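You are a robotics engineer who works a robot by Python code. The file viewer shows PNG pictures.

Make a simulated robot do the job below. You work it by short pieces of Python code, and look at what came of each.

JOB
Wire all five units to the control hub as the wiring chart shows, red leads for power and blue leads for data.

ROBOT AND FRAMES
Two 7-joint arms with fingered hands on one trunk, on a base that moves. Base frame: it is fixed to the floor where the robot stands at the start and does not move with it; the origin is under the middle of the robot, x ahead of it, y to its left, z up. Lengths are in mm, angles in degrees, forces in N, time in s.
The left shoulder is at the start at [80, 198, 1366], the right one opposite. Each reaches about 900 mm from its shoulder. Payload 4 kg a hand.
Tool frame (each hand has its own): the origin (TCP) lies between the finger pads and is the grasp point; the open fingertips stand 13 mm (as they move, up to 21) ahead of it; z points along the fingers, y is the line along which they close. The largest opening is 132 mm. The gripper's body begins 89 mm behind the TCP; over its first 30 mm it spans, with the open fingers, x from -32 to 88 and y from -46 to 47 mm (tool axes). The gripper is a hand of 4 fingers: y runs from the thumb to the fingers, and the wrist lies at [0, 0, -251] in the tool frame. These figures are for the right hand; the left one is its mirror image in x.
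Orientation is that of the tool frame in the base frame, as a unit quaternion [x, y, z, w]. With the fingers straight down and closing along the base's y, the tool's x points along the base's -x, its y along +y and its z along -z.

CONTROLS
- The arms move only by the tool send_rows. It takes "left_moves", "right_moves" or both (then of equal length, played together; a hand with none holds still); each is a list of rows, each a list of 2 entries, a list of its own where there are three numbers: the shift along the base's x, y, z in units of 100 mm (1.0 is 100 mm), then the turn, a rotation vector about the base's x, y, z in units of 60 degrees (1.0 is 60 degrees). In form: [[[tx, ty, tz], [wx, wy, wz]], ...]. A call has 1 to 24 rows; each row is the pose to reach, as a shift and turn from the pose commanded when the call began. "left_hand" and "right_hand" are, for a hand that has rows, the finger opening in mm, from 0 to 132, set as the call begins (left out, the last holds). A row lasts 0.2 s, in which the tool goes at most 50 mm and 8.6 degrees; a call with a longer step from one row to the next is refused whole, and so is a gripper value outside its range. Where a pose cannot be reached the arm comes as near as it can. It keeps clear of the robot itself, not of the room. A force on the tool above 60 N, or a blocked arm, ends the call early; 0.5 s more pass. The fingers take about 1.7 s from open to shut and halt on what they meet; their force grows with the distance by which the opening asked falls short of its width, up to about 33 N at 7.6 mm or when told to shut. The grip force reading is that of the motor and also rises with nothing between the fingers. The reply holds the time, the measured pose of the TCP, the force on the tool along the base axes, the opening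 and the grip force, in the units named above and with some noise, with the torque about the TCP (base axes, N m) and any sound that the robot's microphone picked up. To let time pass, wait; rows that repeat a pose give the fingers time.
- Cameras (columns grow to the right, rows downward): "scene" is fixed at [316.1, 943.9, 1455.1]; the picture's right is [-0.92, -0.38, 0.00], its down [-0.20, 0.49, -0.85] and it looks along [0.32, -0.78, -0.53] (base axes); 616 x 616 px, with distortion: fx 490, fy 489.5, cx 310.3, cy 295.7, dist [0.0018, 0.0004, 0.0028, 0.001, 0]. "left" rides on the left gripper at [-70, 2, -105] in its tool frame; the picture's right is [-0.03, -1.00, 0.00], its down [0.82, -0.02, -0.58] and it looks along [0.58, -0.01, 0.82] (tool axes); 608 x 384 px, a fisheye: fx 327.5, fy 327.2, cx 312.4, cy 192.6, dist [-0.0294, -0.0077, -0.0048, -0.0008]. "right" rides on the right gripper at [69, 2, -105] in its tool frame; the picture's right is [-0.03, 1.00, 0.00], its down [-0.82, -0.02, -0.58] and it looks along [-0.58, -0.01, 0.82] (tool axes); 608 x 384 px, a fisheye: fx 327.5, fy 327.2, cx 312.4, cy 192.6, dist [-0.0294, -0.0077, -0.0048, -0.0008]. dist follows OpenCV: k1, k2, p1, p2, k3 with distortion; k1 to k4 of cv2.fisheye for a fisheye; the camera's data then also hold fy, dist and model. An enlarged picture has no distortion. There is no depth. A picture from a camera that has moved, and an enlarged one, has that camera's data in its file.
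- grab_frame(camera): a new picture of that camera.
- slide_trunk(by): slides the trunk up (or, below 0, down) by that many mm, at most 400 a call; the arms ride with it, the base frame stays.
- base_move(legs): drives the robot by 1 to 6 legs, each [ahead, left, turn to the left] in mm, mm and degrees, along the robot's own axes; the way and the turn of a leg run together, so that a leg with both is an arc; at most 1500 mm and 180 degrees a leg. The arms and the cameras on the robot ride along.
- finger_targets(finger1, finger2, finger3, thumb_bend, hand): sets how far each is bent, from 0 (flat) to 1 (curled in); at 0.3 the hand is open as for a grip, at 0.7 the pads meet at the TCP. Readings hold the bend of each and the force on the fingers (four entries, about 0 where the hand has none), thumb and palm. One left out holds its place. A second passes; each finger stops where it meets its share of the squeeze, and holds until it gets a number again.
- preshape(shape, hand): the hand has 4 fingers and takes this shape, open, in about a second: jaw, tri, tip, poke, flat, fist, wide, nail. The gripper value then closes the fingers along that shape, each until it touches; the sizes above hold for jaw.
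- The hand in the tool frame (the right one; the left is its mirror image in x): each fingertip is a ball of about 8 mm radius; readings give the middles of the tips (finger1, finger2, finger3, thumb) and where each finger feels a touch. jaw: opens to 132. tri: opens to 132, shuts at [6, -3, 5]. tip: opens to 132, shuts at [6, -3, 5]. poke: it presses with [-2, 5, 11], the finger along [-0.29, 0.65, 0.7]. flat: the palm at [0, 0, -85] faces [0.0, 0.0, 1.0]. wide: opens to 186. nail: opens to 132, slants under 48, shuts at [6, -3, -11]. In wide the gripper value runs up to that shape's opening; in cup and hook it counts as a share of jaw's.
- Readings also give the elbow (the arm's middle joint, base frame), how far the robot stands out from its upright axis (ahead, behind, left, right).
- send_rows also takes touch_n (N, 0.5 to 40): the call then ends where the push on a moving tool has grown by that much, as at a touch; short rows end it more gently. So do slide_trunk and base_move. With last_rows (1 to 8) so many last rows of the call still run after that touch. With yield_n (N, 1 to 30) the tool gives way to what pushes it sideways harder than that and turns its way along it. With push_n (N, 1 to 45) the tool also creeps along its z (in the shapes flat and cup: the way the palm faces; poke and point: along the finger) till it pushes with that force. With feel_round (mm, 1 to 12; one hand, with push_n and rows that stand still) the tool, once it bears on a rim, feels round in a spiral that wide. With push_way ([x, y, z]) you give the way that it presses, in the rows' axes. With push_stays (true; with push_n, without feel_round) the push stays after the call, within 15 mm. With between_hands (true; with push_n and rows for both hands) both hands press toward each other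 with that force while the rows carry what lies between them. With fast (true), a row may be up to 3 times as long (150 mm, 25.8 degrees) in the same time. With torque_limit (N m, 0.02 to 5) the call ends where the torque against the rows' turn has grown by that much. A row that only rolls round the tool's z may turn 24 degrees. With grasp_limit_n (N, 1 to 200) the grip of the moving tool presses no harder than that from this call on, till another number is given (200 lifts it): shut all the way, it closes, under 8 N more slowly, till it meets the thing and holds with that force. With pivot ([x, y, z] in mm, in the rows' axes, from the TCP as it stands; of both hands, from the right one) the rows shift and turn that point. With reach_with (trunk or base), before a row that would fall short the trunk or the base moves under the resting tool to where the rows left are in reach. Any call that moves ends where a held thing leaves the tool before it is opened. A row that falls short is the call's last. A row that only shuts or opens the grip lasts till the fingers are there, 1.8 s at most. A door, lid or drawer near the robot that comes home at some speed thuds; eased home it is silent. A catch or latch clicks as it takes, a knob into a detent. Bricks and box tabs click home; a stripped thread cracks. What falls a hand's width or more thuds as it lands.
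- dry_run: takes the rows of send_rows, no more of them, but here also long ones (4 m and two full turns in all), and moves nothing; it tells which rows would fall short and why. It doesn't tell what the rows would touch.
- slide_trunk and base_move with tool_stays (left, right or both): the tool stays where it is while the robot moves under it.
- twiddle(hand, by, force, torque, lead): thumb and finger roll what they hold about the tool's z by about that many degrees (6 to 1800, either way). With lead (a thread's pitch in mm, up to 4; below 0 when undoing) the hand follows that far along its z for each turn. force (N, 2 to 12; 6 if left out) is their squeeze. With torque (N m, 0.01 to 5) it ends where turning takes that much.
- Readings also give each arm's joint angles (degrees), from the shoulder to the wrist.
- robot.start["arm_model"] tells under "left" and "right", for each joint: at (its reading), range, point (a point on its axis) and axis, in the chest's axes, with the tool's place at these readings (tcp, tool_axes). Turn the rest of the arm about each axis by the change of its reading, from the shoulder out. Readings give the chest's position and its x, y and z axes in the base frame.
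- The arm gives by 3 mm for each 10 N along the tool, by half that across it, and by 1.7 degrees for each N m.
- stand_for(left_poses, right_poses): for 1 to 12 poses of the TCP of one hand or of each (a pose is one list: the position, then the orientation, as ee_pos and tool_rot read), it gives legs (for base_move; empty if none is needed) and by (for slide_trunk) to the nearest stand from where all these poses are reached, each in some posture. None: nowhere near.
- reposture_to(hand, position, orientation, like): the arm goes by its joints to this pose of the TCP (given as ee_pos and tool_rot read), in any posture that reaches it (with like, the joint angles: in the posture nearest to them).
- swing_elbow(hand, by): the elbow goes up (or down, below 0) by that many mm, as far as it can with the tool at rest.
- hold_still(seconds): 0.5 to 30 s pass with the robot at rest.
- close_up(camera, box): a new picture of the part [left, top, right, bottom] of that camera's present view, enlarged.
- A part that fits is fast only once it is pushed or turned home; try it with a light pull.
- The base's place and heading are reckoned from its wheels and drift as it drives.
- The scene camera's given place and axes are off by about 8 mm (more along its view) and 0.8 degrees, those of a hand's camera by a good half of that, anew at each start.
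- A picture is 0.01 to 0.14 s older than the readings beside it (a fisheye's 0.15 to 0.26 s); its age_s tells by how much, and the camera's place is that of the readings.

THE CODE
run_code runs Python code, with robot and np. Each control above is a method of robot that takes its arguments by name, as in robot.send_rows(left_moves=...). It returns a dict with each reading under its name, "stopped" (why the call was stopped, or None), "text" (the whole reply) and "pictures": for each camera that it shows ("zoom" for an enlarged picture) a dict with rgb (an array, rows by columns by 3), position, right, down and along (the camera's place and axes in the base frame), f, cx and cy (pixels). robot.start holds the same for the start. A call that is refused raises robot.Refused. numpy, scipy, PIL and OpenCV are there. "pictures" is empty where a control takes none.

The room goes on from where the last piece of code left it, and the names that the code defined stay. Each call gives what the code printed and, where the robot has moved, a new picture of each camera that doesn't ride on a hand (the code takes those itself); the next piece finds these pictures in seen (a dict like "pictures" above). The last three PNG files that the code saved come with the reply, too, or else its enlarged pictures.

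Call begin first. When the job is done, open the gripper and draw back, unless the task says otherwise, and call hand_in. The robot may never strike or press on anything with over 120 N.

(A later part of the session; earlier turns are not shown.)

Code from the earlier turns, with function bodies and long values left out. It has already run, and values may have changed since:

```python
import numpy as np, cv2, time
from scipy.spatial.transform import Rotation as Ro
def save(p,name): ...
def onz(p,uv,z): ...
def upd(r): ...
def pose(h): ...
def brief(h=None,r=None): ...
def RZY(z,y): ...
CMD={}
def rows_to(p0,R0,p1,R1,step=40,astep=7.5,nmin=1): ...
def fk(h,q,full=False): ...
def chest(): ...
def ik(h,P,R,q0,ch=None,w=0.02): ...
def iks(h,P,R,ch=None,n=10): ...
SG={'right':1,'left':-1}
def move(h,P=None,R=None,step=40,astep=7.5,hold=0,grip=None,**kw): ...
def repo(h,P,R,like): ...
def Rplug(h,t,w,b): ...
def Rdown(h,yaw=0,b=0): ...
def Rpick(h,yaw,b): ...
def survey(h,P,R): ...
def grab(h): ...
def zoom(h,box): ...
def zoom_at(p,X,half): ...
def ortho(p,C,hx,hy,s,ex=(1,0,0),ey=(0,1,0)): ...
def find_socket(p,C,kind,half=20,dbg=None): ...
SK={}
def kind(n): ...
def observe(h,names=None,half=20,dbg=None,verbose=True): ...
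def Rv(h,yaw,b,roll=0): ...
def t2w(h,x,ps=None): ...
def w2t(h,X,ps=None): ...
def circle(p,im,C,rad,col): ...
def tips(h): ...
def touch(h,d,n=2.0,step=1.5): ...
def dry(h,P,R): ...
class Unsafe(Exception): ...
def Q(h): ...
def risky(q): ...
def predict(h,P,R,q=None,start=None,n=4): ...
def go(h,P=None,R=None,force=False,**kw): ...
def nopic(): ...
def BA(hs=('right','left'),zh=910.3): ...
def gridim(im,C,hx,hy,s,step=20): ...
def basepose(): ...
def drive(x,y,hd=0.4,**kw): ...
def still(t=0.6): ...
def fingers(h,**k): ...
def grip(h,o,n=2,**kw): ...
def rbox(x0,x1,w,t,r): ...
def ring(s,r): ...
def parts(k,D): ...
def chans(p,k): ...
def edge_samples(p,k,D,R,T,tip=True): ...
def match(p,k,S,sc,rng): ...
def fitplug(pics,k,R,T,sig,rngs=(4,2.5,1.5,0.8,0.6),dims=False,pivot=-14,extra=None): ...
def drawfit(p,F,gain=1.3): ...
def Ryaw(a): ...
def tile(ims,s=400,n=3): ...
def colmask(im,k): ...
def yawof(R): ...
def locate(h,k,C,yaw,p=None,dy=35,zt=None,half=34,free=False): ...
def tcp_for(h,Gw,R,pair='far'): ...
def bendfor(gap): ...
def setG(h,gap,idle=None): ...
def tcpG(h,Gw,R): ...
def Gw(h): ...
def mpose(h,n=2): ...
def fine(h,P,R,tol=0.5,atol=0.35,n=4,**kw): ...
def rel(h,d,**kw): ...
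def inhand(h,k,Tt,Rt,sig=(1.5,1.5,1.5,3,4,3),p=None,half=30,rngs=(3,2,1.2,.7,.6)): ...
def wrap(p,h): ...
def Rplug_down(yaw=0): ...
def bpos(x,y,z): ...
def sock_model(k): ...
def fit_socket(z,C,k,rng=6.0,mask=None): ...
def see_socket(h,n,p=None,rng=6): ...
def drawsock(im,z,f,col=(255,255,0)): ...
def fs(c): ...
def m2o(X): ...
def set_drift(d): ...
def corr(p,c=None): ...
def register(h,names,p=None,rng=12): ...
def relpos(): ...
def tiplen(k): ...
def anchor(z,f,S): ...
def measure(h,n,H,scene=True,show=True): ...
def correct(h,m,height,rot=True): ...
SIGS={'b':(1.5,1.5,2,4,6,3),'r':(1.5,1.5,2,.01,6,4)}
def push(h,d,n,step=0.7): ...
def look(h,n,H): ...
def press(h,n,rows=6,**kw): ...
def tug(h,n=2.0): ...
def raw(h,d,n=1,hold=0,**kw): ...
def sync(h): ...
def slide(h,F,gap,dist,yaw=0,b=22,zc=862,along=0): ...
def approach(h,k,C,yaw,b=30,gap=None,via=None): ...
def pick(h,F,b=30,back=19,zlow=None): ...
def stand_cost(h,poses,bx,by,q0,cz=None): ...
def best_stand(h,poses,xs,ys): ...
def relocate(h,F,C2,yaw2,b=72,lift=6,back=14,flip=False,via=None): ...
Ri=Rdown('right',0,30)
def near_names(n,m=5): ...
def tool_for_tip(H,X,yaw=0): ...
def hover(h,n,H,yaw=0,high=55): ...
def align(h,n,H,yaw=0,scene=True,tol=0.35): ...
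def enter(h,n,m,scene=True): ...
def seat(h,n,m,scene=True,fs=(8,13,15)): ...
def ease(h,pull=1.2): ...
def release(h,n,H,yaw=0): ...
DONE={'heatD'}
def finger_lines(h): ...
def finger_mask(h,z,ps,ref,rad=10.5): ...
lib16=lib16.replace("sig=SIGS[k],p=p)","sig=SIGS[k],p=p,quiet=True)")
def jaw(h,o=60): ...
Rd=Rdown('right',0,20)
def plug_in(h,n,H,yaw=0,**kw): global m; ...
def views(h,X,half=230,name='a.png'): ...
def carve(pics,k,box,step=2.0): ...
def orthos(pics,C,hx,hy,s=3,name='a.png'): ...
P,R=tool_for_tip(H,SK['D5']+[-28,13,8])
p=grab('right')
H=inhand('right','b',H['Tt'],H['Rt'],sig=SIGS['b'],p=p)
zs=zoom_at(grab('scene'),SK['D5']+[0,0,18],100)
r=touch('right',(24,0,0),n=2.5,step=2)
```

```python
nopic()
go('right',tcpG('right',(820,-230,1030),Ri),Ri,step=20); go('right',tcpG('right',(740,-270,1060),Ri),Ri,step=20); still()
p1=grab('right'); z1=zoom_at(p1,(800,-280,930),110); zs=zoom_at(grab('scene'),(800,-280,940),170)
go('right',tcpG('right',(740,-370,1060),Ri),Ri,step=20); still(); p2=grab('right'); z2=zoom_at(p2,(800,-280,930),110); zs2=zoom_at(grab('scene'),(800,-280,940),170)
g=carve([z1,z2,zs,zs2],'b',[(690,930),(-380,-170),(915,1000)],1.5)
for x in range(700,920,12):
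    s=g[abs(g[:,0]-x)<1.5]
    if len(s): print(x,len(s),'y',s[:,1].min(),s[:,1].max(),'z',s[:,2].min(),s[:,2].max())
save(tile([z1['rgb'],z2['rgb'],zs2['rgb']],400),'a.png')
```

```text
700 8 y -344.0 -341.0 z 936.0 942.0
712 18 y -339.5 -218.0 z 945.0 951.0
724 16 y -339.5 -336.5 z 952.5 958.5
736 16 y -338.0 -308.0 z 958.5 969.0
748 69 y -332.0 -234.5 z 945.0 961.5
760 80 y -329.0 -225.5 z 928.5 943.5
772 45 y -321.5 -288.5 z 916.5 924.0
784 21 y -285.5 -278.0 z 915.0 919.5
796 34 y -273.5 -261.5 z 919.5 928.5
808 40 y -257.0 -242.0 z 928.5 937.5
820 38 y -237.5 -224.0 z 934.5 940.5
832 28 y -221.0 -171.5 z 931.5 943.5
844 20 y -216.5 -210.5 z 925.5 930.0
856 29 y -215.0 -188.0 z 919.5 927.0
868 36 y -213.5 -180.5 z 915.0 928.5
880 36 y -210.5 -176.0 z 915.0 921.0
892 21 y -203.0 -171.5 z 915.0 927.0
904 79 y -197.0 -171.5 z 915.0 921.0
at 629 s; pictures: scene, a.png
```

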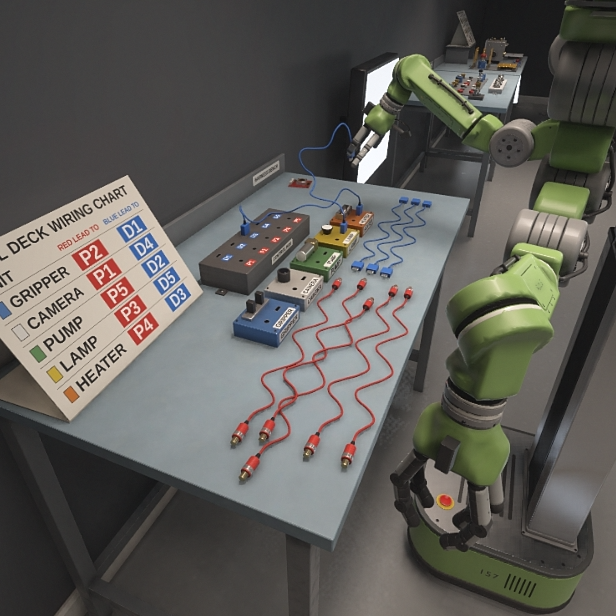

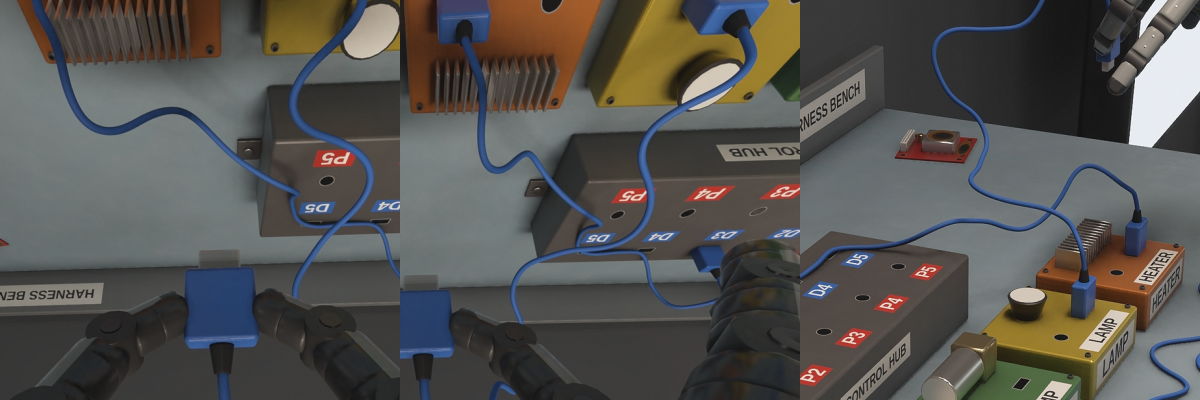

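```python
nopic()
H=inhand('right','b',H['Tt'],H['Rt'],sig=SIGS['b'],p=p2)
def tipat(h,H): return t2w(h,H['Tt']+H['Rt'].apply([tiplen(H['k']),0,0]))
def totip(h,H,X,yaw=0,n=None,step=15):
    P,R=tool_for_tip(H,X,yaw)
    if n is None: return go(h,P,R,step=step)
    r=touch(h,P-(CMD.get(h) or pose(h))[0],n=n,step=3); print('at',tipat(h,H).round(1),'stopped',bool(r['stopped']),r[h+'_wrist_force']); return r
totip('right',H,(792,-207,1010),step=25); totip('right',H,(792,-207,965)); sync('right')
r=totip('right',H,(792,-207,914),n=3); still(); views('right',(820,-210,940),150,'b.png')
if not r['stopped']:
    r=totip('right',H,(850,-207,914),n=3); still(); views('right',(850,-210,940),150)
```

```text
inhand G@ [-16.5   0.1   2. ] b 32.3 side -0.4 dx [-0.4 -0.   0.3  0.5 -0.2  0.   0. ] fit 101 101 0.01
at [ 792.6 -208.   916. ] stopped False [-0.1, 0.3, -0.1]
at [ 850.8 -206.8  913.5] stopped False [0.0, -0.5, 0.2]
at 642 s; pictures: scene, b.png, a.png
```

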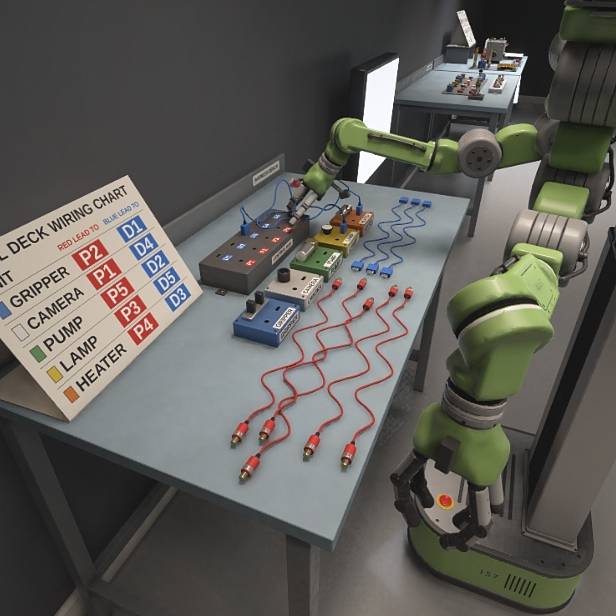

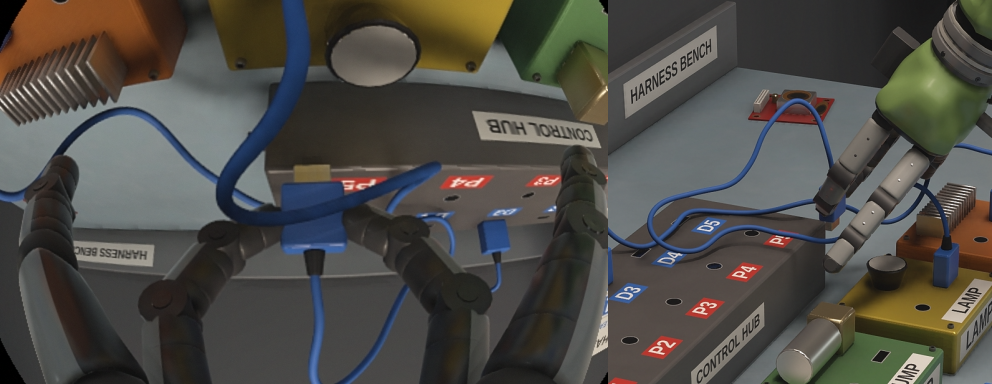

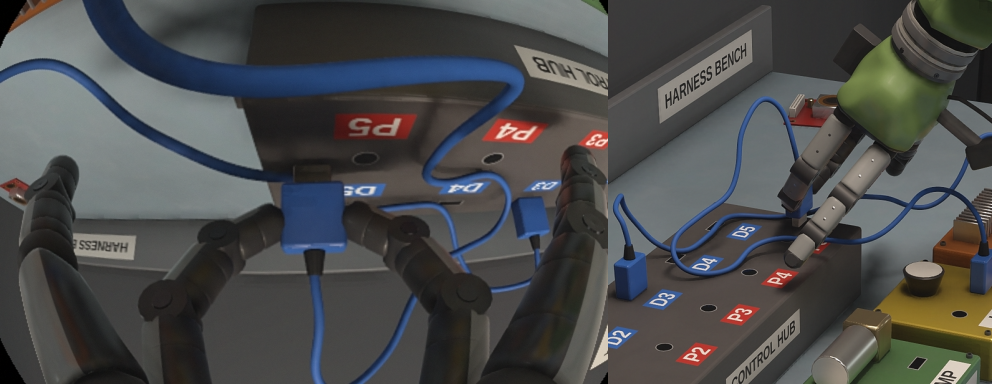

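```python
nopic()
r=totip('right',H,(885,-212,912.5),n=3); still(); views('right',(880,-210,930),110,'b.png')
r=totip('right',H,(925,-212,912.5),n=3); still(); views('right',(910,-210,930),110)
```

```text
at [ 885.5 -212.1  912.5] stopped False [-0.7, 0.5, 1.1]
at [ 923.6 -212.6  913.1] stopped False [0.3, 0.1, 0.0]
at 650 s; pictures: scene, b.png, a.png
```

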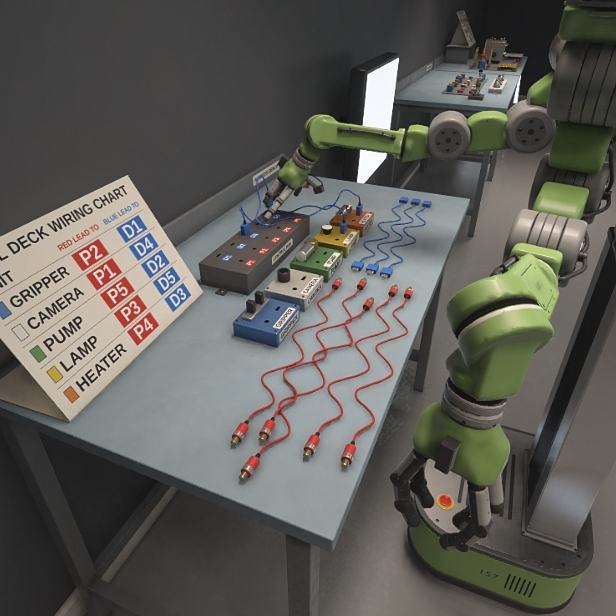

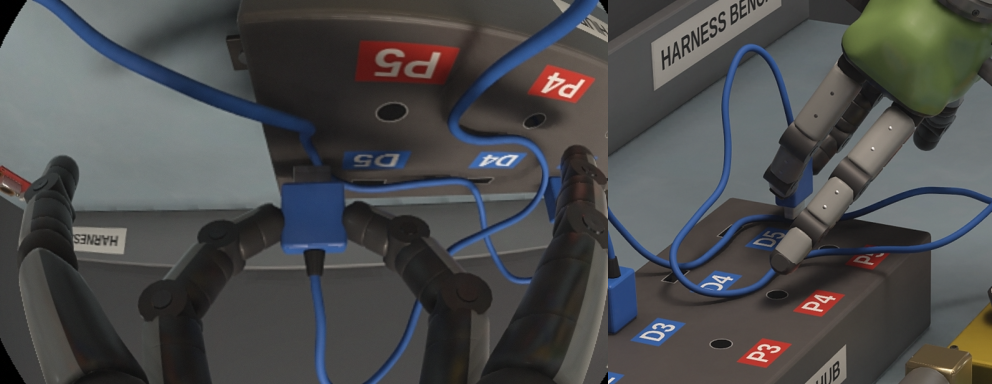

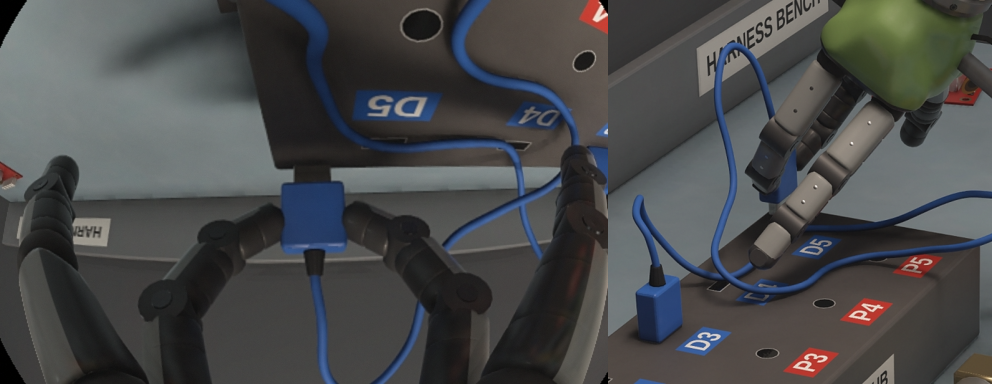

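```python
nopic()
def totip_roll(h,H,X,roll,yaw=0,n=None,step=12):
    P,R=tool_for_tip(H,X,yaw); a=np.radians(yaw); Rr=Ro.from_rotvec(np.array([np.cos(a),np.sin(a),0])*roll,degrees=True); R2=Rr*R; P2=np.array(X)+Rr.apply(P-np.array(X))
    kw=dict(touch_n=n) if n else {}
    r=go(h,P2,R2,step=step,astep=4,**kw); print('tip',tipat(h,H).round(),'idle',tips(h)[[0,3]].round().tolist(),r[h+'_wrist_force']); return r
sync('right'); rel('right',(0,0,45),step=10)
totip_roll('right',H,(850,-185,985),10,step=20); totip_roll('right',H,(800,-185,985),20,step=20); still(); sync('right')
totip_roll('right',H,(800,-185,915),20,n=3); still(); views('right',(800,-250,930),130,'b.png')
totip_roll('right',H,(850,-185,917),20,n=3); still(); views('right',(830,-250,930),130)
```

```text
tip [ 849. -183.  987.] idle [[806.0, -86.0, 1026.0], [810.0, -282.0, 987.0]] [0.5, -0.1, -0.5]
tip [ 800. -181.  985.] idle [[757.0, -93.0, 1041.0], [760.0, -280.0, 969.0]] [-0.5, 0.0, 0.1]
tip [ 799. -187.  915.] idle [[756.0, -98.0, 971.0], [761.0, -285.0, 899.0]] [2.4, -1.5, 1.5]
tip [ 850. -188.  916.] idle [[807.0, -99.0, 972.0], [812.0, -282.0, 897.0]] [0.8, 0.0, 0.5]
at 663 s; pictures: scene, b.png, a.png
```

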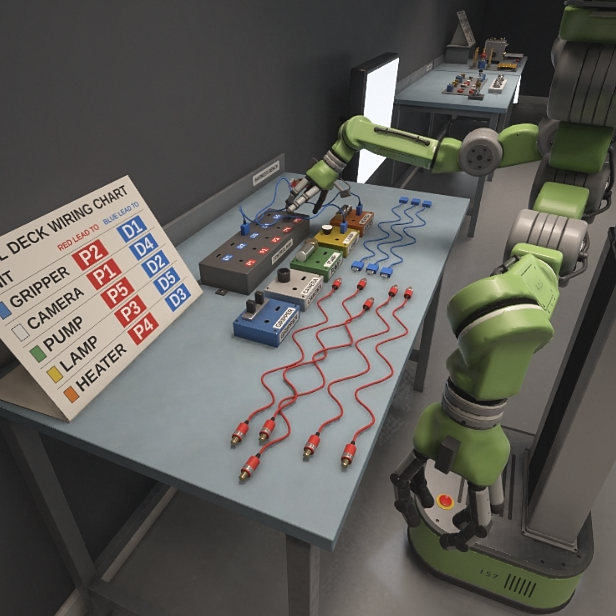

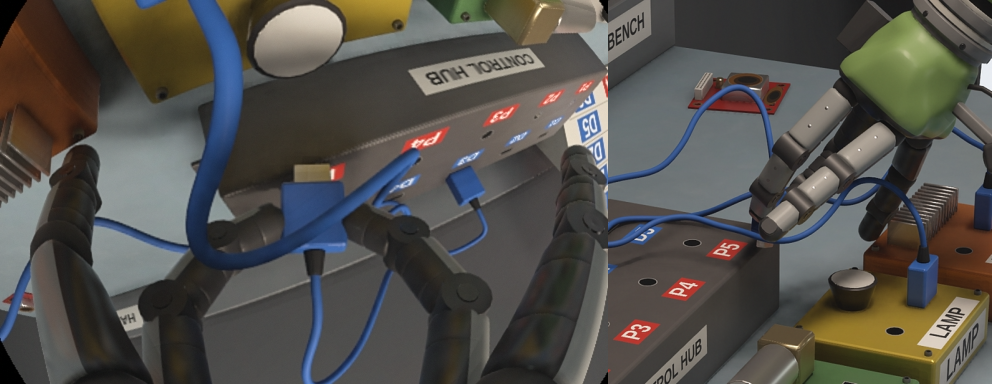

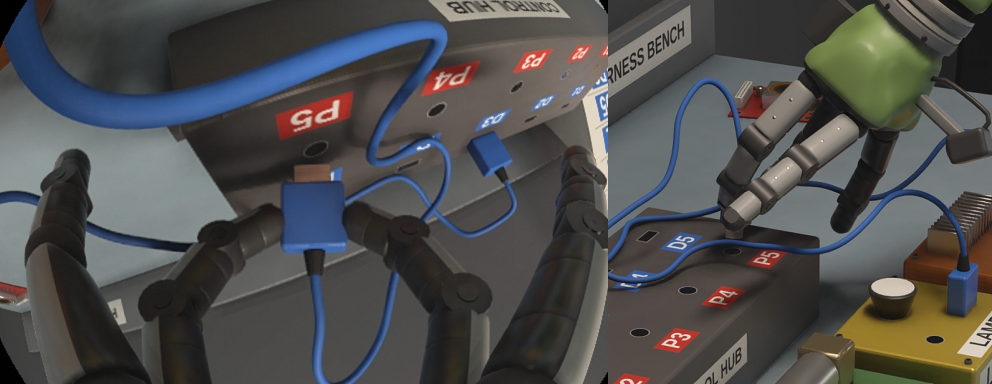

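```python
nopic()
totip_roll('right',H,(880,-185,918),12,n=3); totip_roll('right',H,(905,-185,920),0,n=3); r=still(); print(r['right_fingertips'],r['right_finger forces']); views('right',(900,-200,930),130,'b.png')
m=measure('right','D5',H)
```

```text
tip [ 880. -188.  919.] idle [[838.0, -92.0, 963.0], [841.0, -283.0, 913.0]] [-0.2, 0.2, 0.3]
tip [ 906. -187.  920.] idle [[864.0, -84.0, 942.0], [868.0, -281.0, 934.0]] [0.3, 1.4, -0.7]
[[17.7, 102.7, -13.2], [-18.0, 18.8, 3.9], [-17.4, -18.1, 4.2], [19.2, -94.2, -5.9]] [0.0, 11.5, 11.5, 0.1, 0.1, 0.0]
tip [-6.29 -5.04  9.43] own only [-1.56 -4.87  6.99] tilt [-0.3  0.7 -0.2] sock 40 -0.1 21 edges [99, 41] 138 slide -4.9
at 668 s; pictures: scene, b.png, a.png
```

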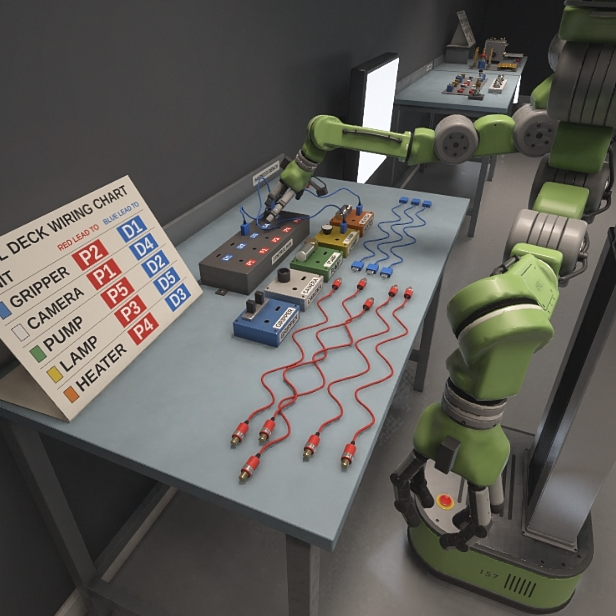

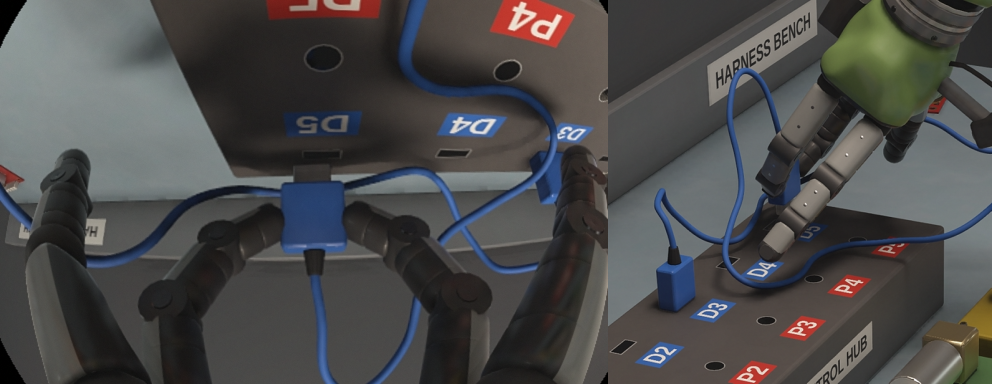

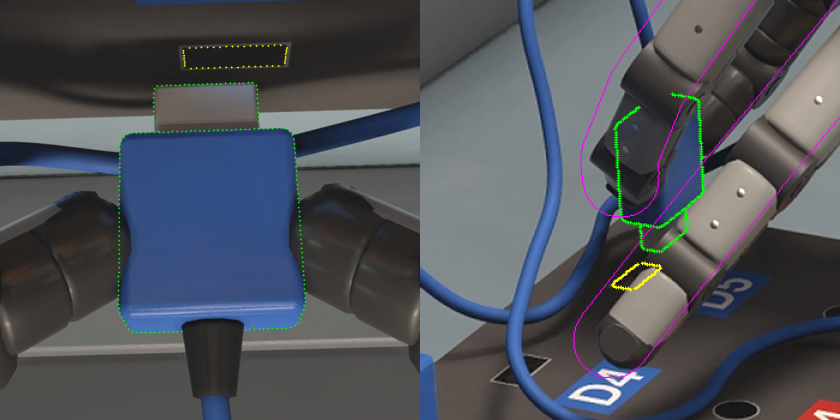

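```python
nopic()
H=plug_in('right','D5',m['H'],first=False)
```

```text
tip [-6.48 -4.74  9.58] own only [-1.41 -4.61  7.04] tilt [-0.2  0.7  0.1] sock 40 -0.1 20 edges [101, 41] 140 slide -5.1
tip [-0.29 -0.04  4.45] own only [-0.92 -0.03  4.89] tilt [-0.2  1.2  0.1] sock 48 -0.2 None edges [100, 61] 158 slide 1.0
tip [-1.4  -0.24  4.7 ] own only [ 0.03 -0.24  4.03] tilt [0.1 0.3 0.1] sock 48 -0.1 None edges [101, 55] 153 slide -1.4
tip [0.21 0.4  5.01] own only [2.53 0.4  3.93] tilt [0.1 0.3 0.1] sock 48 -0.2 None edges [99, 50] 147 slide -2.2
tip [ 0.88 -0.39  4.18] own only [ 3.17 -0.37  3.05] tilt [ 0.1  0.4 -0.2] sock 48 -0.4 None edges [101, 47] 145 slide -2.4
tip [-0.24 -0.26  5.25] own only [ 0.31 -0.25  5.06] tilt [0.1 0.4 0.2] sock 48 -0.0 None edges [101, 56] 155 slide -0.3
down True [-0.2, -2.2, 0.8]
press 3 None [-0.3 -0.3 -0.4] [-0.3, -1.1, 3.2] [0.0, 10.9, 12.0, 0.0] []
tip [-0.1   1.03 -1.05] own only [ 0.53  1.05 -1.3 ] tilt [-0.2 -0.3 -0.2] sock 25 -0.2 13 edges [100, 57] 154 slide -0.5
tip [-0.54  0.39  0.77] own only [ 1.52  0.44 -0.11] tilt [-0.   0.4 -0.4] sock 31 -0.1 10 edges [100, 52] 148 slide -1.9
tip [0.77 1.   3.28] own only [2.31 0.99 2.54] tilt [0.  0.4 0.1] sock 48 -0.0 None edges [102, 54] 154 slide -1.6
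down True [0.0, 0.6, -0.5]
press 3 None [-0.2  1.7 -0.2] [-0.1, -0.3, 2.9] [0.0, 11.5, 11.4, 0.0] []
tip [-0.09  1.15 -0.97] own only [-0.29  1.19 -0.83] tilt [ 0.3 -0.2 -0.3] sock 25 -0.0 None edges [100, 66] 161 slide 0.4
tip [0.18 0.86 1.81] own only [3.66 0.79 0.09] tilt [0.2 0.2 0.2] sock 31 -0.2 None edges [102, 47] 145 slide -3.8
tip [-0.26  0.29  0.73] own only [ 1.6   0.28 -0.17] tilt [0.2 0.2 0. ] sock 32 -0.2 None edges [101, 54] 152 slide -2.0
down True [0.5, -1.5, 0.9]
press 3 None [-0.5 -1.2 -1.3] [-0.8, -1.0, 3.3] [0.0, 11.0, 12.1, 0.1] []
tip [ 0.02 -0.19 -1.97] own only [ 2.29 -0.16 -2.96] tilt [-0.7  0.9 -0.4] sock 32 -0.3 None edges [102, 46] 144 slide -2.3
press 8 [-0.9, -0.1, 7.8] [] None
tip [-0.07  0.08 -3.68] own only [ 3.61  0.08 -5.2 ] tilt [-0.1  1.4 -0.2] sock 32 0.0 12 edges [101, 45] 141 slide -3.7
press 13 [-1.0, -1.1, 12.6] [] None
tip [-0.15  0.22 -5.16] own only [ 0.62  0.24 -5.44] tilt [-0.2  1.2 -0.2] sock 31 -0.1 17 edges [97, 68] 160 slide -0.7
press 15 [0.3, -0.7, 15.0] ['heard: snap'] None
inhand G@ [-14.4  -0.2   1.6] b 35.2 side -0.8 dx [-0.5 -0.   0.2 -0.3  0.4 -0.1  0. ] fit 95 99 0.02
shoulder above top [ 0.1  1.4 -1.1]
ease [(13.95, 917.3), (9.64, 917.9), (5.54, 918.4), (1.9, 919.3), (-0.55, 920.1), (-2.39, 920.3)]
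inhand G@ [-16.5   0.1   2.3] b 34.6 side -0.6 dx [ 2.1 -0.3 -0.7 -0.1  0.7 -0.2  0. ] fit 95 101 0.02
shoulder above top [-1.4  0.9 -1.8]
at 717 s; pictures: scene, a.png
```

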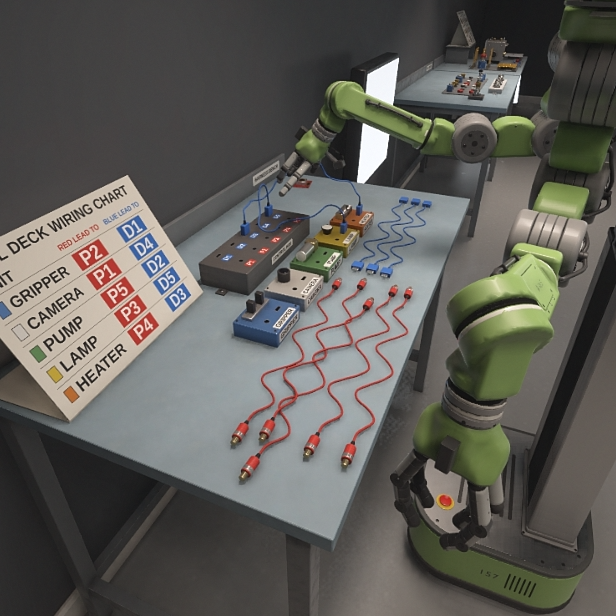

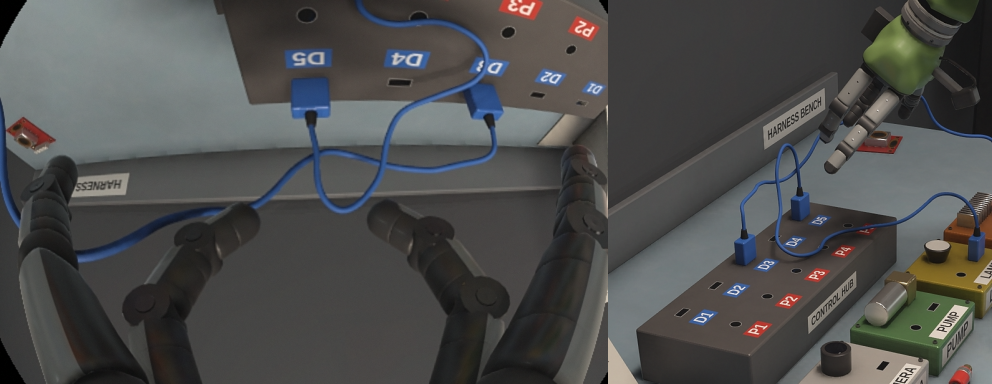

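```python
nopic()
sync('right'); g=Gw('right'); R=Rdown('right',0,5)
go('right',tcpG('right',g+[-45,0,0],R),R,step=10,astep=4,touch_n=3); still(); views('right',(850,-230,980),220,'b.png'); brief('right')
fingers('right',thumb_bend=0.35,finger1=0.3); sync('right')
rel('right',(-30,0,30),step=10,touch_n=3); still(); views('right',(850,-230,980),220)
```

```text
right t 720.2 pos [795.6, -182.0, 1030.0] z [0.086, 0.0, -0.996] y [0.0, 1.0, 0.0] F [1.5, -0.3, 0.3] T [-0.02, 0.0, 0.0] open 186.9 gf 0.2 ff [0.0, 0.1, 0.0, 0.0, 0.0, 0.0] J [-10.7, 29.5, 63.9, 10.3, 41.4, -122.6, -36.1] stop None
at 725 s; pictures: scene, b.png, a.png
```

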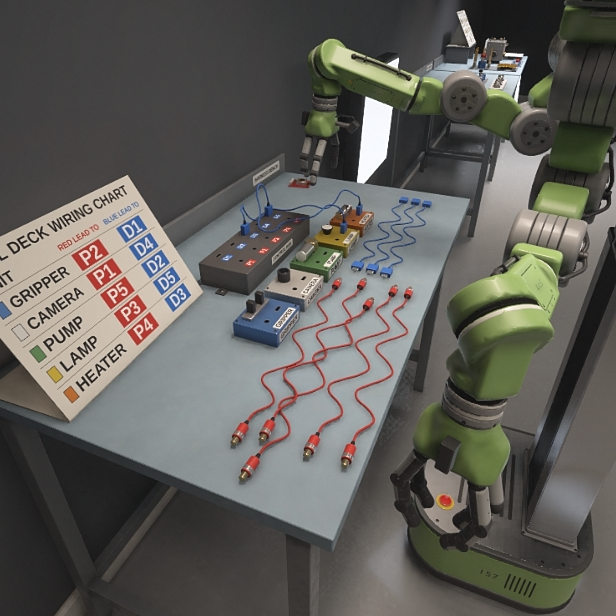

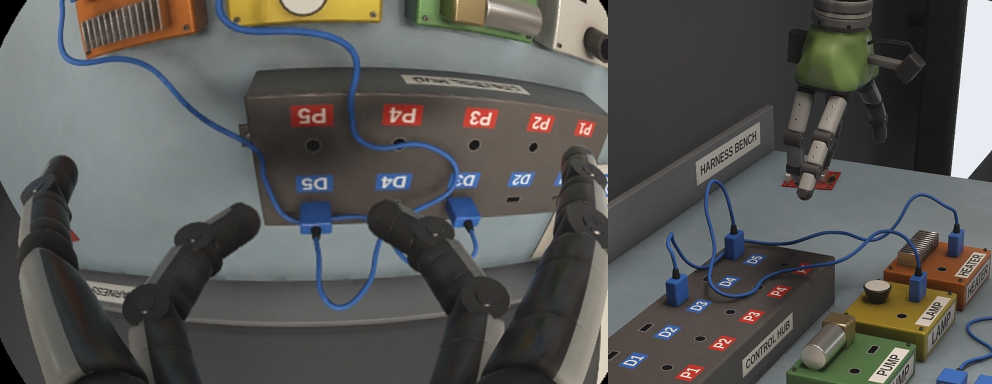

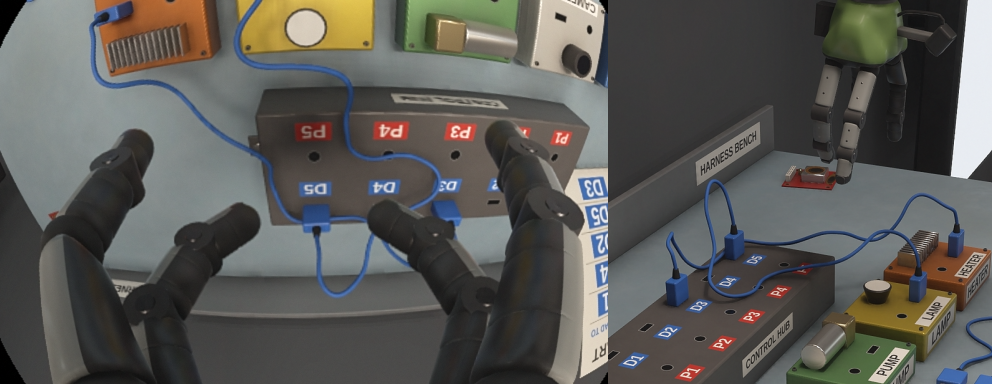

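```python
nopic()
def check_units():
    s=grab('scene'); out={}
    for n in SK:
        if n in DONE: continue
        f=see_socket('scene',n,s,6); out[n]=((f['P']-SK[n])[:2].round(1).tolist(),f['n']) if f else None
    print(out)
jaw('right'); go('right',(700,-100,1050),Rd); check_units()
drive(70,-260)
go('right',tcp_for('right',(528,-95,910),Rd,'near'),Rd); still(); brief('right')
p=grab('right'); save(p,'a.png')
F1=locate('right','b',(545,-95),90,p); F2=locate('right','b',(583,-99),90,p)
slide('right',F1,F2['C'][0]-F1['C'][0]-26,40,along=-3)
p=grab('right'); save(p,'a.png'); F1=locate('right','b',F1['C']-[39,0,0],100,p)
```

```text
{'P1': ([-0.0, 0.1], 43), 'D1': ([0.1, 0.1], 45), 'P2': ([0.0, 0.1], 39), 'D2': ([-0.2, 0.2], 45), 'P3': ([-0.1, 0.0], 43), 'P4': ([0.2, -0.3], 32), 'D4': ([-0.1, -0.1], 32), 'P5': ([0.1, -0.2], 41), 'heatP': ([-0.0, 0.0], 40), 'lampP': ([0.2, 0.0], 41), 'pumpD': ([0.1, 0.0], 42), 'pumpP': ([0.1, -0.1], 44), 'camD': ([0.1, -0.2], 47), 'camP': ([0.1, -0.1], 48), 'gripD': ([-0.2, 0.0], 48), 'gripP': ([-0.0, -0.1], 48)}
base [68.6, -261.0, 0.9] None
right t 734.2 pos [543.6, -93.5, 921.1] z [0.344, 0.002, -0.939] y [-0.002, 1.0, 0.002] F [-0.4, 0.1, 0.3] T [-0.05, -0.02, -0.03] open 60.2 gf 0.0 ff [0.1, 0.0, 0.1, 0.1, 0.1, 0.0] J [-49.2, -3.4, 76.2, 23.3, 15.2, -99.6, -9.2] stop None
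plug b C [543.3 -95.5 856.5] yaw 89.9 fit 157 168 0.07 score 0.89
plug b C [580.7 -99.5 856.5] yaw 90.0 fit 123 125 0.03 score 0.76
slide: stopped down True z 871.2 stopped across False [0.8, 0.0, 0.1]
plug b C [509.6 -99.8 856.5] yaw 109.6 fit 107 139 0.1 score 0.84
at 748 s; pictures: scene, a.png
```

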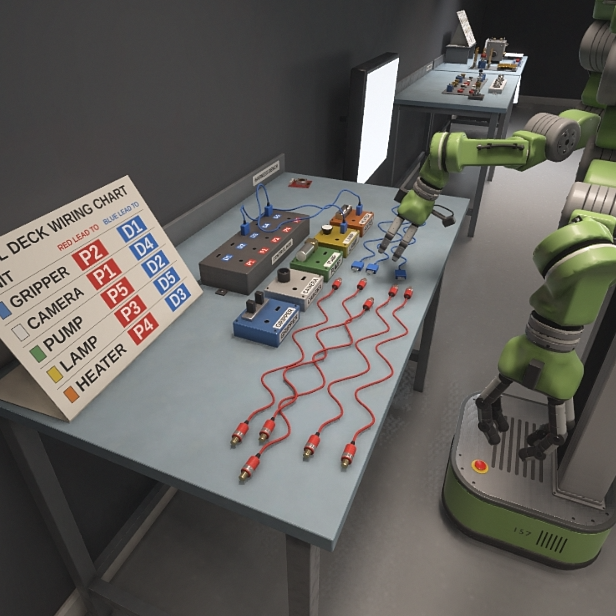

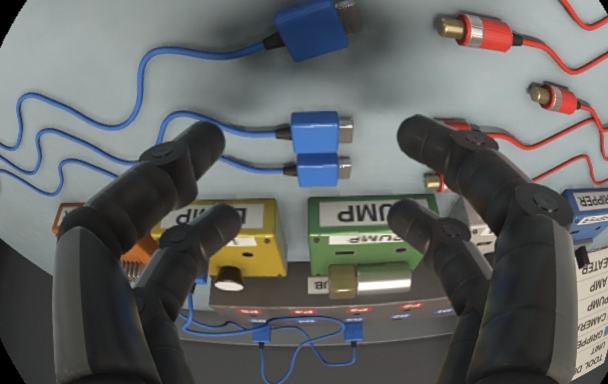

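```python
nopic()
def good(H): 
    if abs(H['Rt'].apply([1,0,0])[1])>0.06 or H['n']<(80 if H['k']=='b' else 50): raise Unsafe('bad grip')
rel('right',(0,0,30))
F1=approach('right','b',F1['C'],F1['yaw'],gap=35); brief('right')
H=pick('right',F1,back=20.5); good(H)
Rq=Rpick('right',90,30)
go('right',tcpG('right',(465,-95,940),Rq),Rq,step=20)
drive(70,5); still(); brief('right')
p=grab('right'); H=inhand('right','b',H['Tt'],H['Rt'],sig=SIGS['b'],p=p); views('right',(520,-200,860),330)
```

```text
plug b C [510.4 -99.  856.5] yaw 109.3 fit 147 148 0.02 score 0.83
right t 754.9 pos [510.5, -99.9, 931.8] z [-0.294, 0.814, -0.501] y [0.941, 0.337, -0.005] F [-0.4, 0.1, 1.1] T [-0.04, 0.01, 0.01] open 185.0 gf 0.0 ff [0.1, 0.0, 0.0, 0.1, 0.1, 0.0] J [-18.4, -2.3, 77.2, 1.3, 91.6, -100.5, 19.0] stop None
plug b C [509.6 -98.5 856.5] yaw 109.2 fit 148 148 0.11 score 0.95
corr [  0.4   0.7 -18. ]
plug b C [510.1 -99.3 856.8] yaw 109.3 fit 149 149 0.01 score 0.94
touched False Gz 859.3 G in plug [-20.6  -0.1   3.2] [0.1, 0.1, 0.0, 0.0]
forces [0.1, 10.1, 10.1, 0.0] [[-17.7, 17.8, 4.4], [-17.8, -18.0, 3.2]]
inhand G@ [-18.4   0.2   2. ] b 29.0 side 0.1 dx [-2.2 -0.2  1.3 -0.2  0.1 -0.2  0. ] fit 97 97 0.01
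inhand G@ [-18.6   0.1   1.9] b 28.0 side 0.1 dx [ 0.1  0.   0.  -0.2  1.  -0.   0. ] fit 100 100 0.01
base [70.1, 6.3, 1.1] None
right t 769.6 pos [466.0, 174.1, 957.4] z [-0.005, 0.864, -0.503] y [1.0, 0.005, -0.002] F [0.4, -0.2, -0.8] T [-0.01, -0.04, -0.01] open 187.1 gf 10.6 ff [0.0, 10.1, 10.0, 0.0, 0.1, 0.0] J [-24.3, -42.7, 96.3, 30.8, 81.2, -77.4, 29.8] stop None
inhand G@ [-18.6   0.1   2.2] b 29.1 side 0.1 dx [ 0.  -0.  -0.3  0.1 -1.1  0.   0. ] fit 94 95 0.01
at 770 s; pictures: scene, a.png
```

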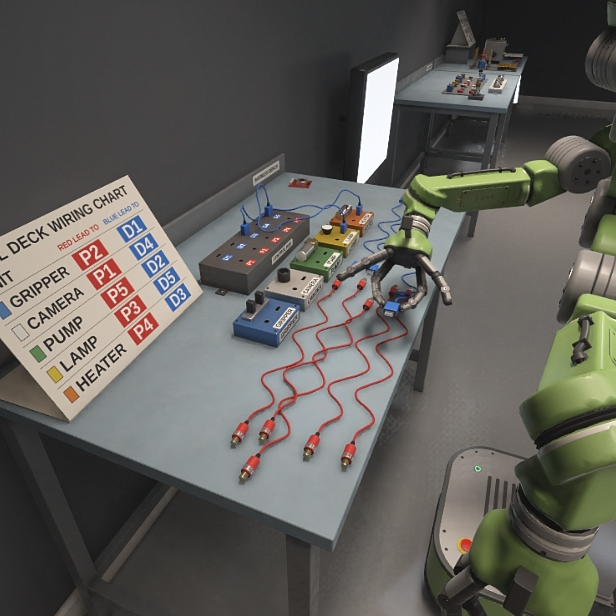

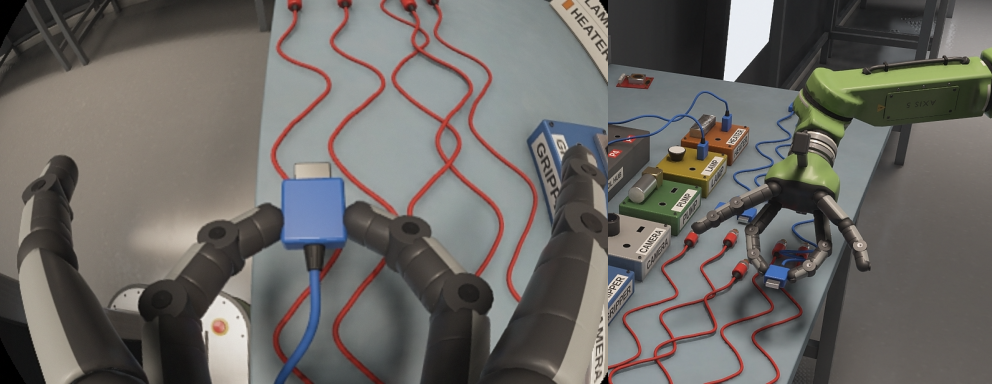

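```python
nopic()
go('right',tcpG('right',(540,110,990),Rq),Rq,step=25)
go('right',tcpG('right',(640,60,1000),Ri),Ri,step=25)
H=hover('right','camD',H); brief('right'); views('right',(560,-150,860),330,'b.png')
```

```text
inhand G@ [-18.6   0.1   2.4] b 31.7 side 0.5 dx [ 0.2  0.  -0.2 -0.3 -2.6 -0.4  0. ] fit 100 100 0.02
drift [ 4.66 -0.04  0.28] ['camD', 'camP', 'pumpP', 'gripD'] res 0.27
right t 778.9 pos [666.6, 56.2, 965.3] z [0.488, -0.003, -0.873] y [0.006, 1.0, -0.0] F [0.5, -0.3, -0.8] T [0.01, 0.04, 0.0] open 187.1 gf 10.1 ff [0.0, 10.1, 10.1, 0.0, 0.0, 0.0] J [-31.6, -4.8, 70.0, 40.1, 13.7, -96.4, -28.7] stop None
at 779 s; pictures: scene, a.png, b.png
```

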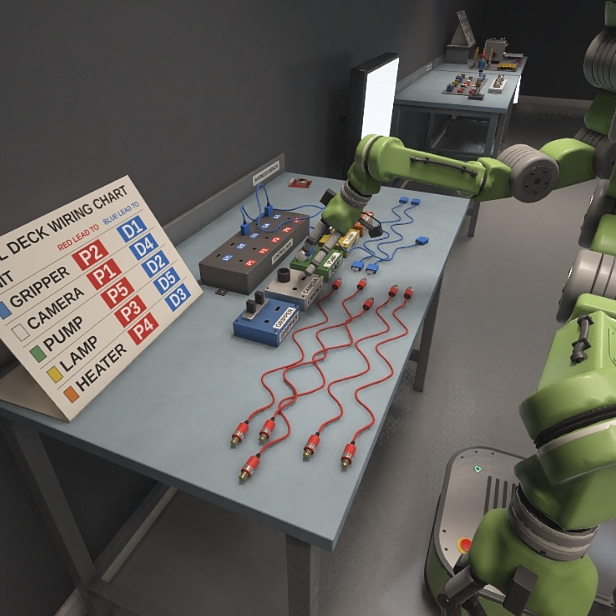

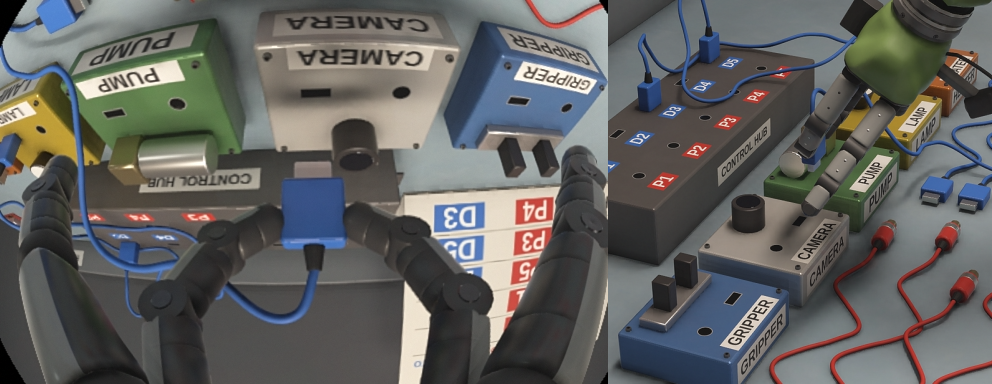

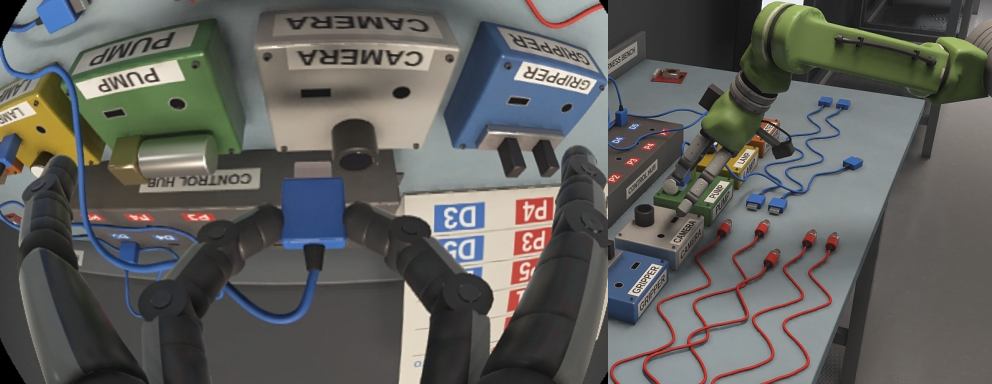

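```python
nopic()
lib16=lib16.replace("print('tip',tip.round(2),'own only',own.round(2),'tilt',w.round(1),'sock',f['n'],round(f['ang']-DR[2],1),fs and fs['n'],'edges',[len(m) for m in F['M']],F['n'],'slide',F['x'][6].round(1))","print('tip',tip.round(1).tolist(),'tilt',w.round(1).tolist(),'sock',f['n'],'edges',[len(m) for m in F['M']],'slide',F['x'][6].round(1))")
open('lib16.py','w').write(lib16); exec(lib16)
H=plug_in('right','camD',H)
```

```text
tip [2.0, 0.5, 10.7] tilt [-0.4, 0.4, -0.4] sock 46 edges [100, 84] slide -0.0
tip [-1.7, 0.9, 4.6] tilt [-0.3, -0.5, -0.1] sock 40 edges [99, 90] slide 0.3
tip [-0.0, 0.4, 4.7] tilt [-0.4, -0.5, -0.4] sock 40 edges [99, 86] slide -1.4
down True [-0.2, 0.0, 0.5]
press 3 None [-0.2  0.4  0. ] [-0.4, -0.3, 2.4] [0.0, 10.9, 11.8, 0.0] []
socket not seen 18
Traceback (most recent call last):
  File "code88", line 5, in <module>
    H=plug_in('right','camD',H)
  File "code68", line 5, in plug_in
    m=align(h,n,H,yaw,**kw); m=enter(h,n,m); H=seat(h,n,m); release(h,n,H,yaw); return H
                               ~~~~~^^^^^^^
Unsafe: no view
at 790 s; pictures: scene, a.png
```

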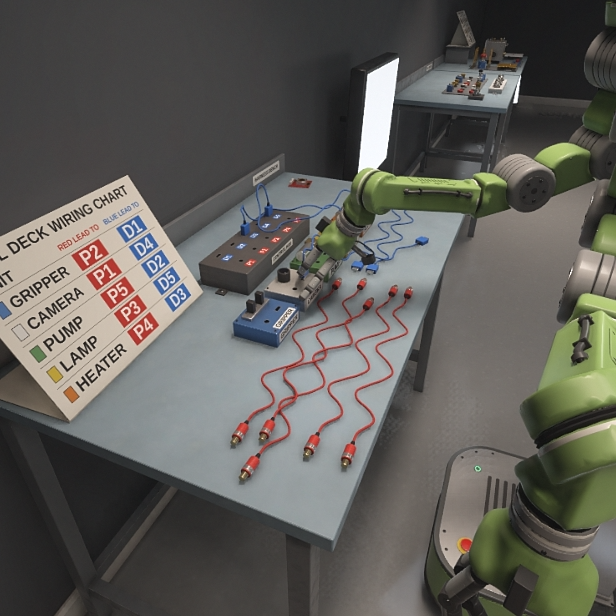

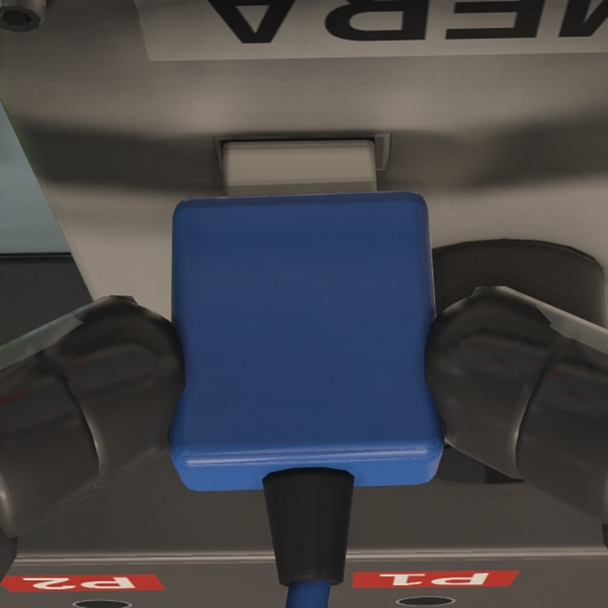

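```python
nopic()
lib16=lib16.replace("""    if not f or f['n']<20: print(""","""    if not f or f['n']<24:
        for n2 in near_names(n,4):
            f2=see_socket(h,n2,p,5) if n2!=n else None
            if f2 and f2['n']>=38:
                f=f2; f['z']=dict(f['z']); f['z']['position']=f['z']['position']+SK[n]-SK[n2]; f['P']=f['P']+SK[n]-SK[n2]; print('anchor',n2); break
    if not f or f['n']<20: print(""")
open('lib16.py','w').write(lib16); exec(lib16)
m=measure('right','camD',m['H'])
if not(m['tip'][2]<-1.2 and np.abs(m['tip'][:2]).max()<0.75):
    raw('right',(0,0,4),n=2); m=measure('right','camD',m['H']); sync('right'); correct('right',m,4,rot=False); rel('right',(0,0,-2)); m=measure('right','camD',m['H']); m=enter('right','camD',m)
H=seat('right','camD',m); release('right','camD',H)
```

```text
anchor camP
tip [0.7, -0.6, -1.7] tilt [-1.2, -1.7, -0.4] sock 48 edges [99, 83] slide -1.3
press 8 [-1.2, 1.5, 7.3] [] None
tip [-0.3, -0.0, -3.1] tilt [-0.2, 2.5, 0.4] sock 27 edges [98, 81] slide -1.3
press 13 [-1.2, -0.4, 9.2] ['heard: snap'] None
inhand G@ [-17.   -0.2   1.9] b 31.8 side 0.2 dx [-0.6  0.3  0.6  0.4  2.8  0.3  0. ] fit 102 102 0.01
shoulder above top [-0.5  1.1  0.8]
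ease [(8.36, 898.1), (5.34, 898.3), (-0.15, 898.0), (-2.33, 899.8)]
inhand G@ [-18.3   0.1   2.3] b 32.4 side 1.3 dx [ 1.4 -0.4 -0.4 -0.2 -0.6 -1.1  0. ] fit 100 100 0.01
shoulder above top [-2.3  0.3  0.6]
at 805 s; pictures: scene, a.png
```

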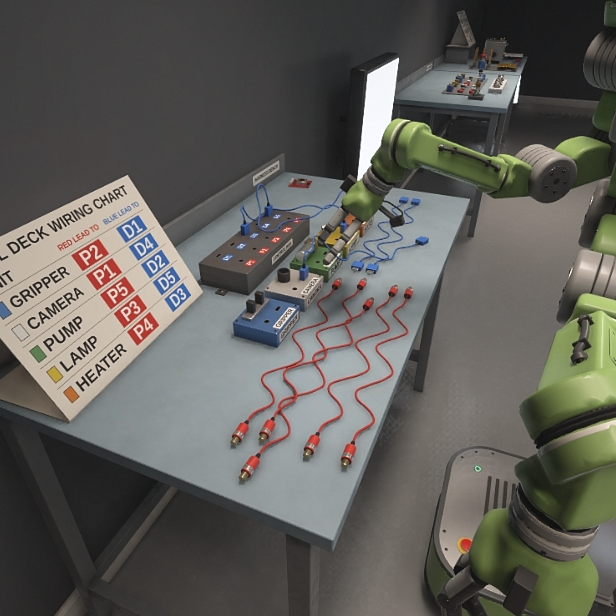

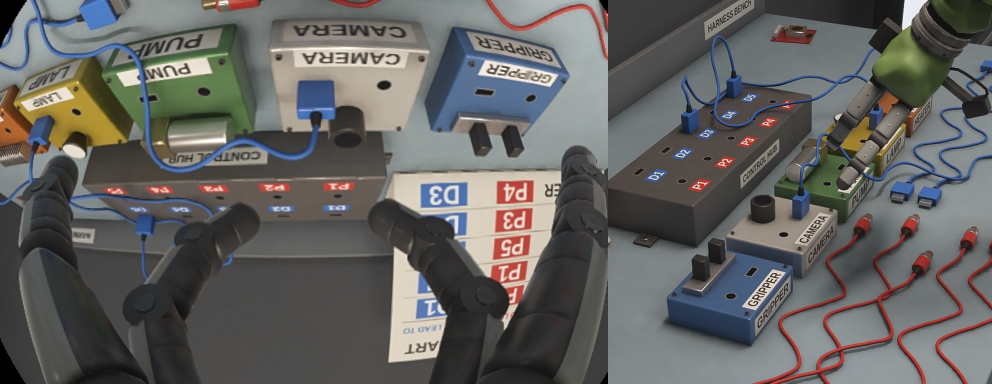

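```python
nopic()
rel('right',(-30,0,20))
s=grab('scene'); C=onz(s,(421,241),857); print(C)
F1=locate('scene','b',C,-120,s,dy=45,half=110)
save(np.hstack([zoom_at(s,(540,-250,860),200)['rgb'],drawfit(F1['p'],F1)]),'a.png')
def stand_pick(h,F,xs=None,ys=None,b=30):
    R=Rpick(h,F['yaw'],b); W=tcpG(h,np.r_[F['C'][:2],860],R)+R.apply([0,0,-251]); y0=W[1]+SG[h]*198
    return best_stand(h,[(tcpG(h,np.r_[F['C'][:2],z],R),R) for z in (915,860)],xs or [-60,0,60,120,180],ys or [y0+d for d in (-300,-200,-100,0,100,200,300)])
o=stand_pick('right',F1)
```

```text
[ 504.78 -301.43  857.  ]
plug b C [ 503.2 -304.   856.5] yaw -112.2 fit 139 160 0.09 score 0.78
3.2 120 191.11272150927087 [[15, -22, 76, 31, -21, -115, -134], [15, -16, 69, 24, -24, -109, -130]]
3.4 60 91.11272150927087 [[0, -7, 66, 26, -6, -135, -114], [0, -1, 58, 20, -10, -126, -112]]
at 806 s; pictures: scene, a.png
```

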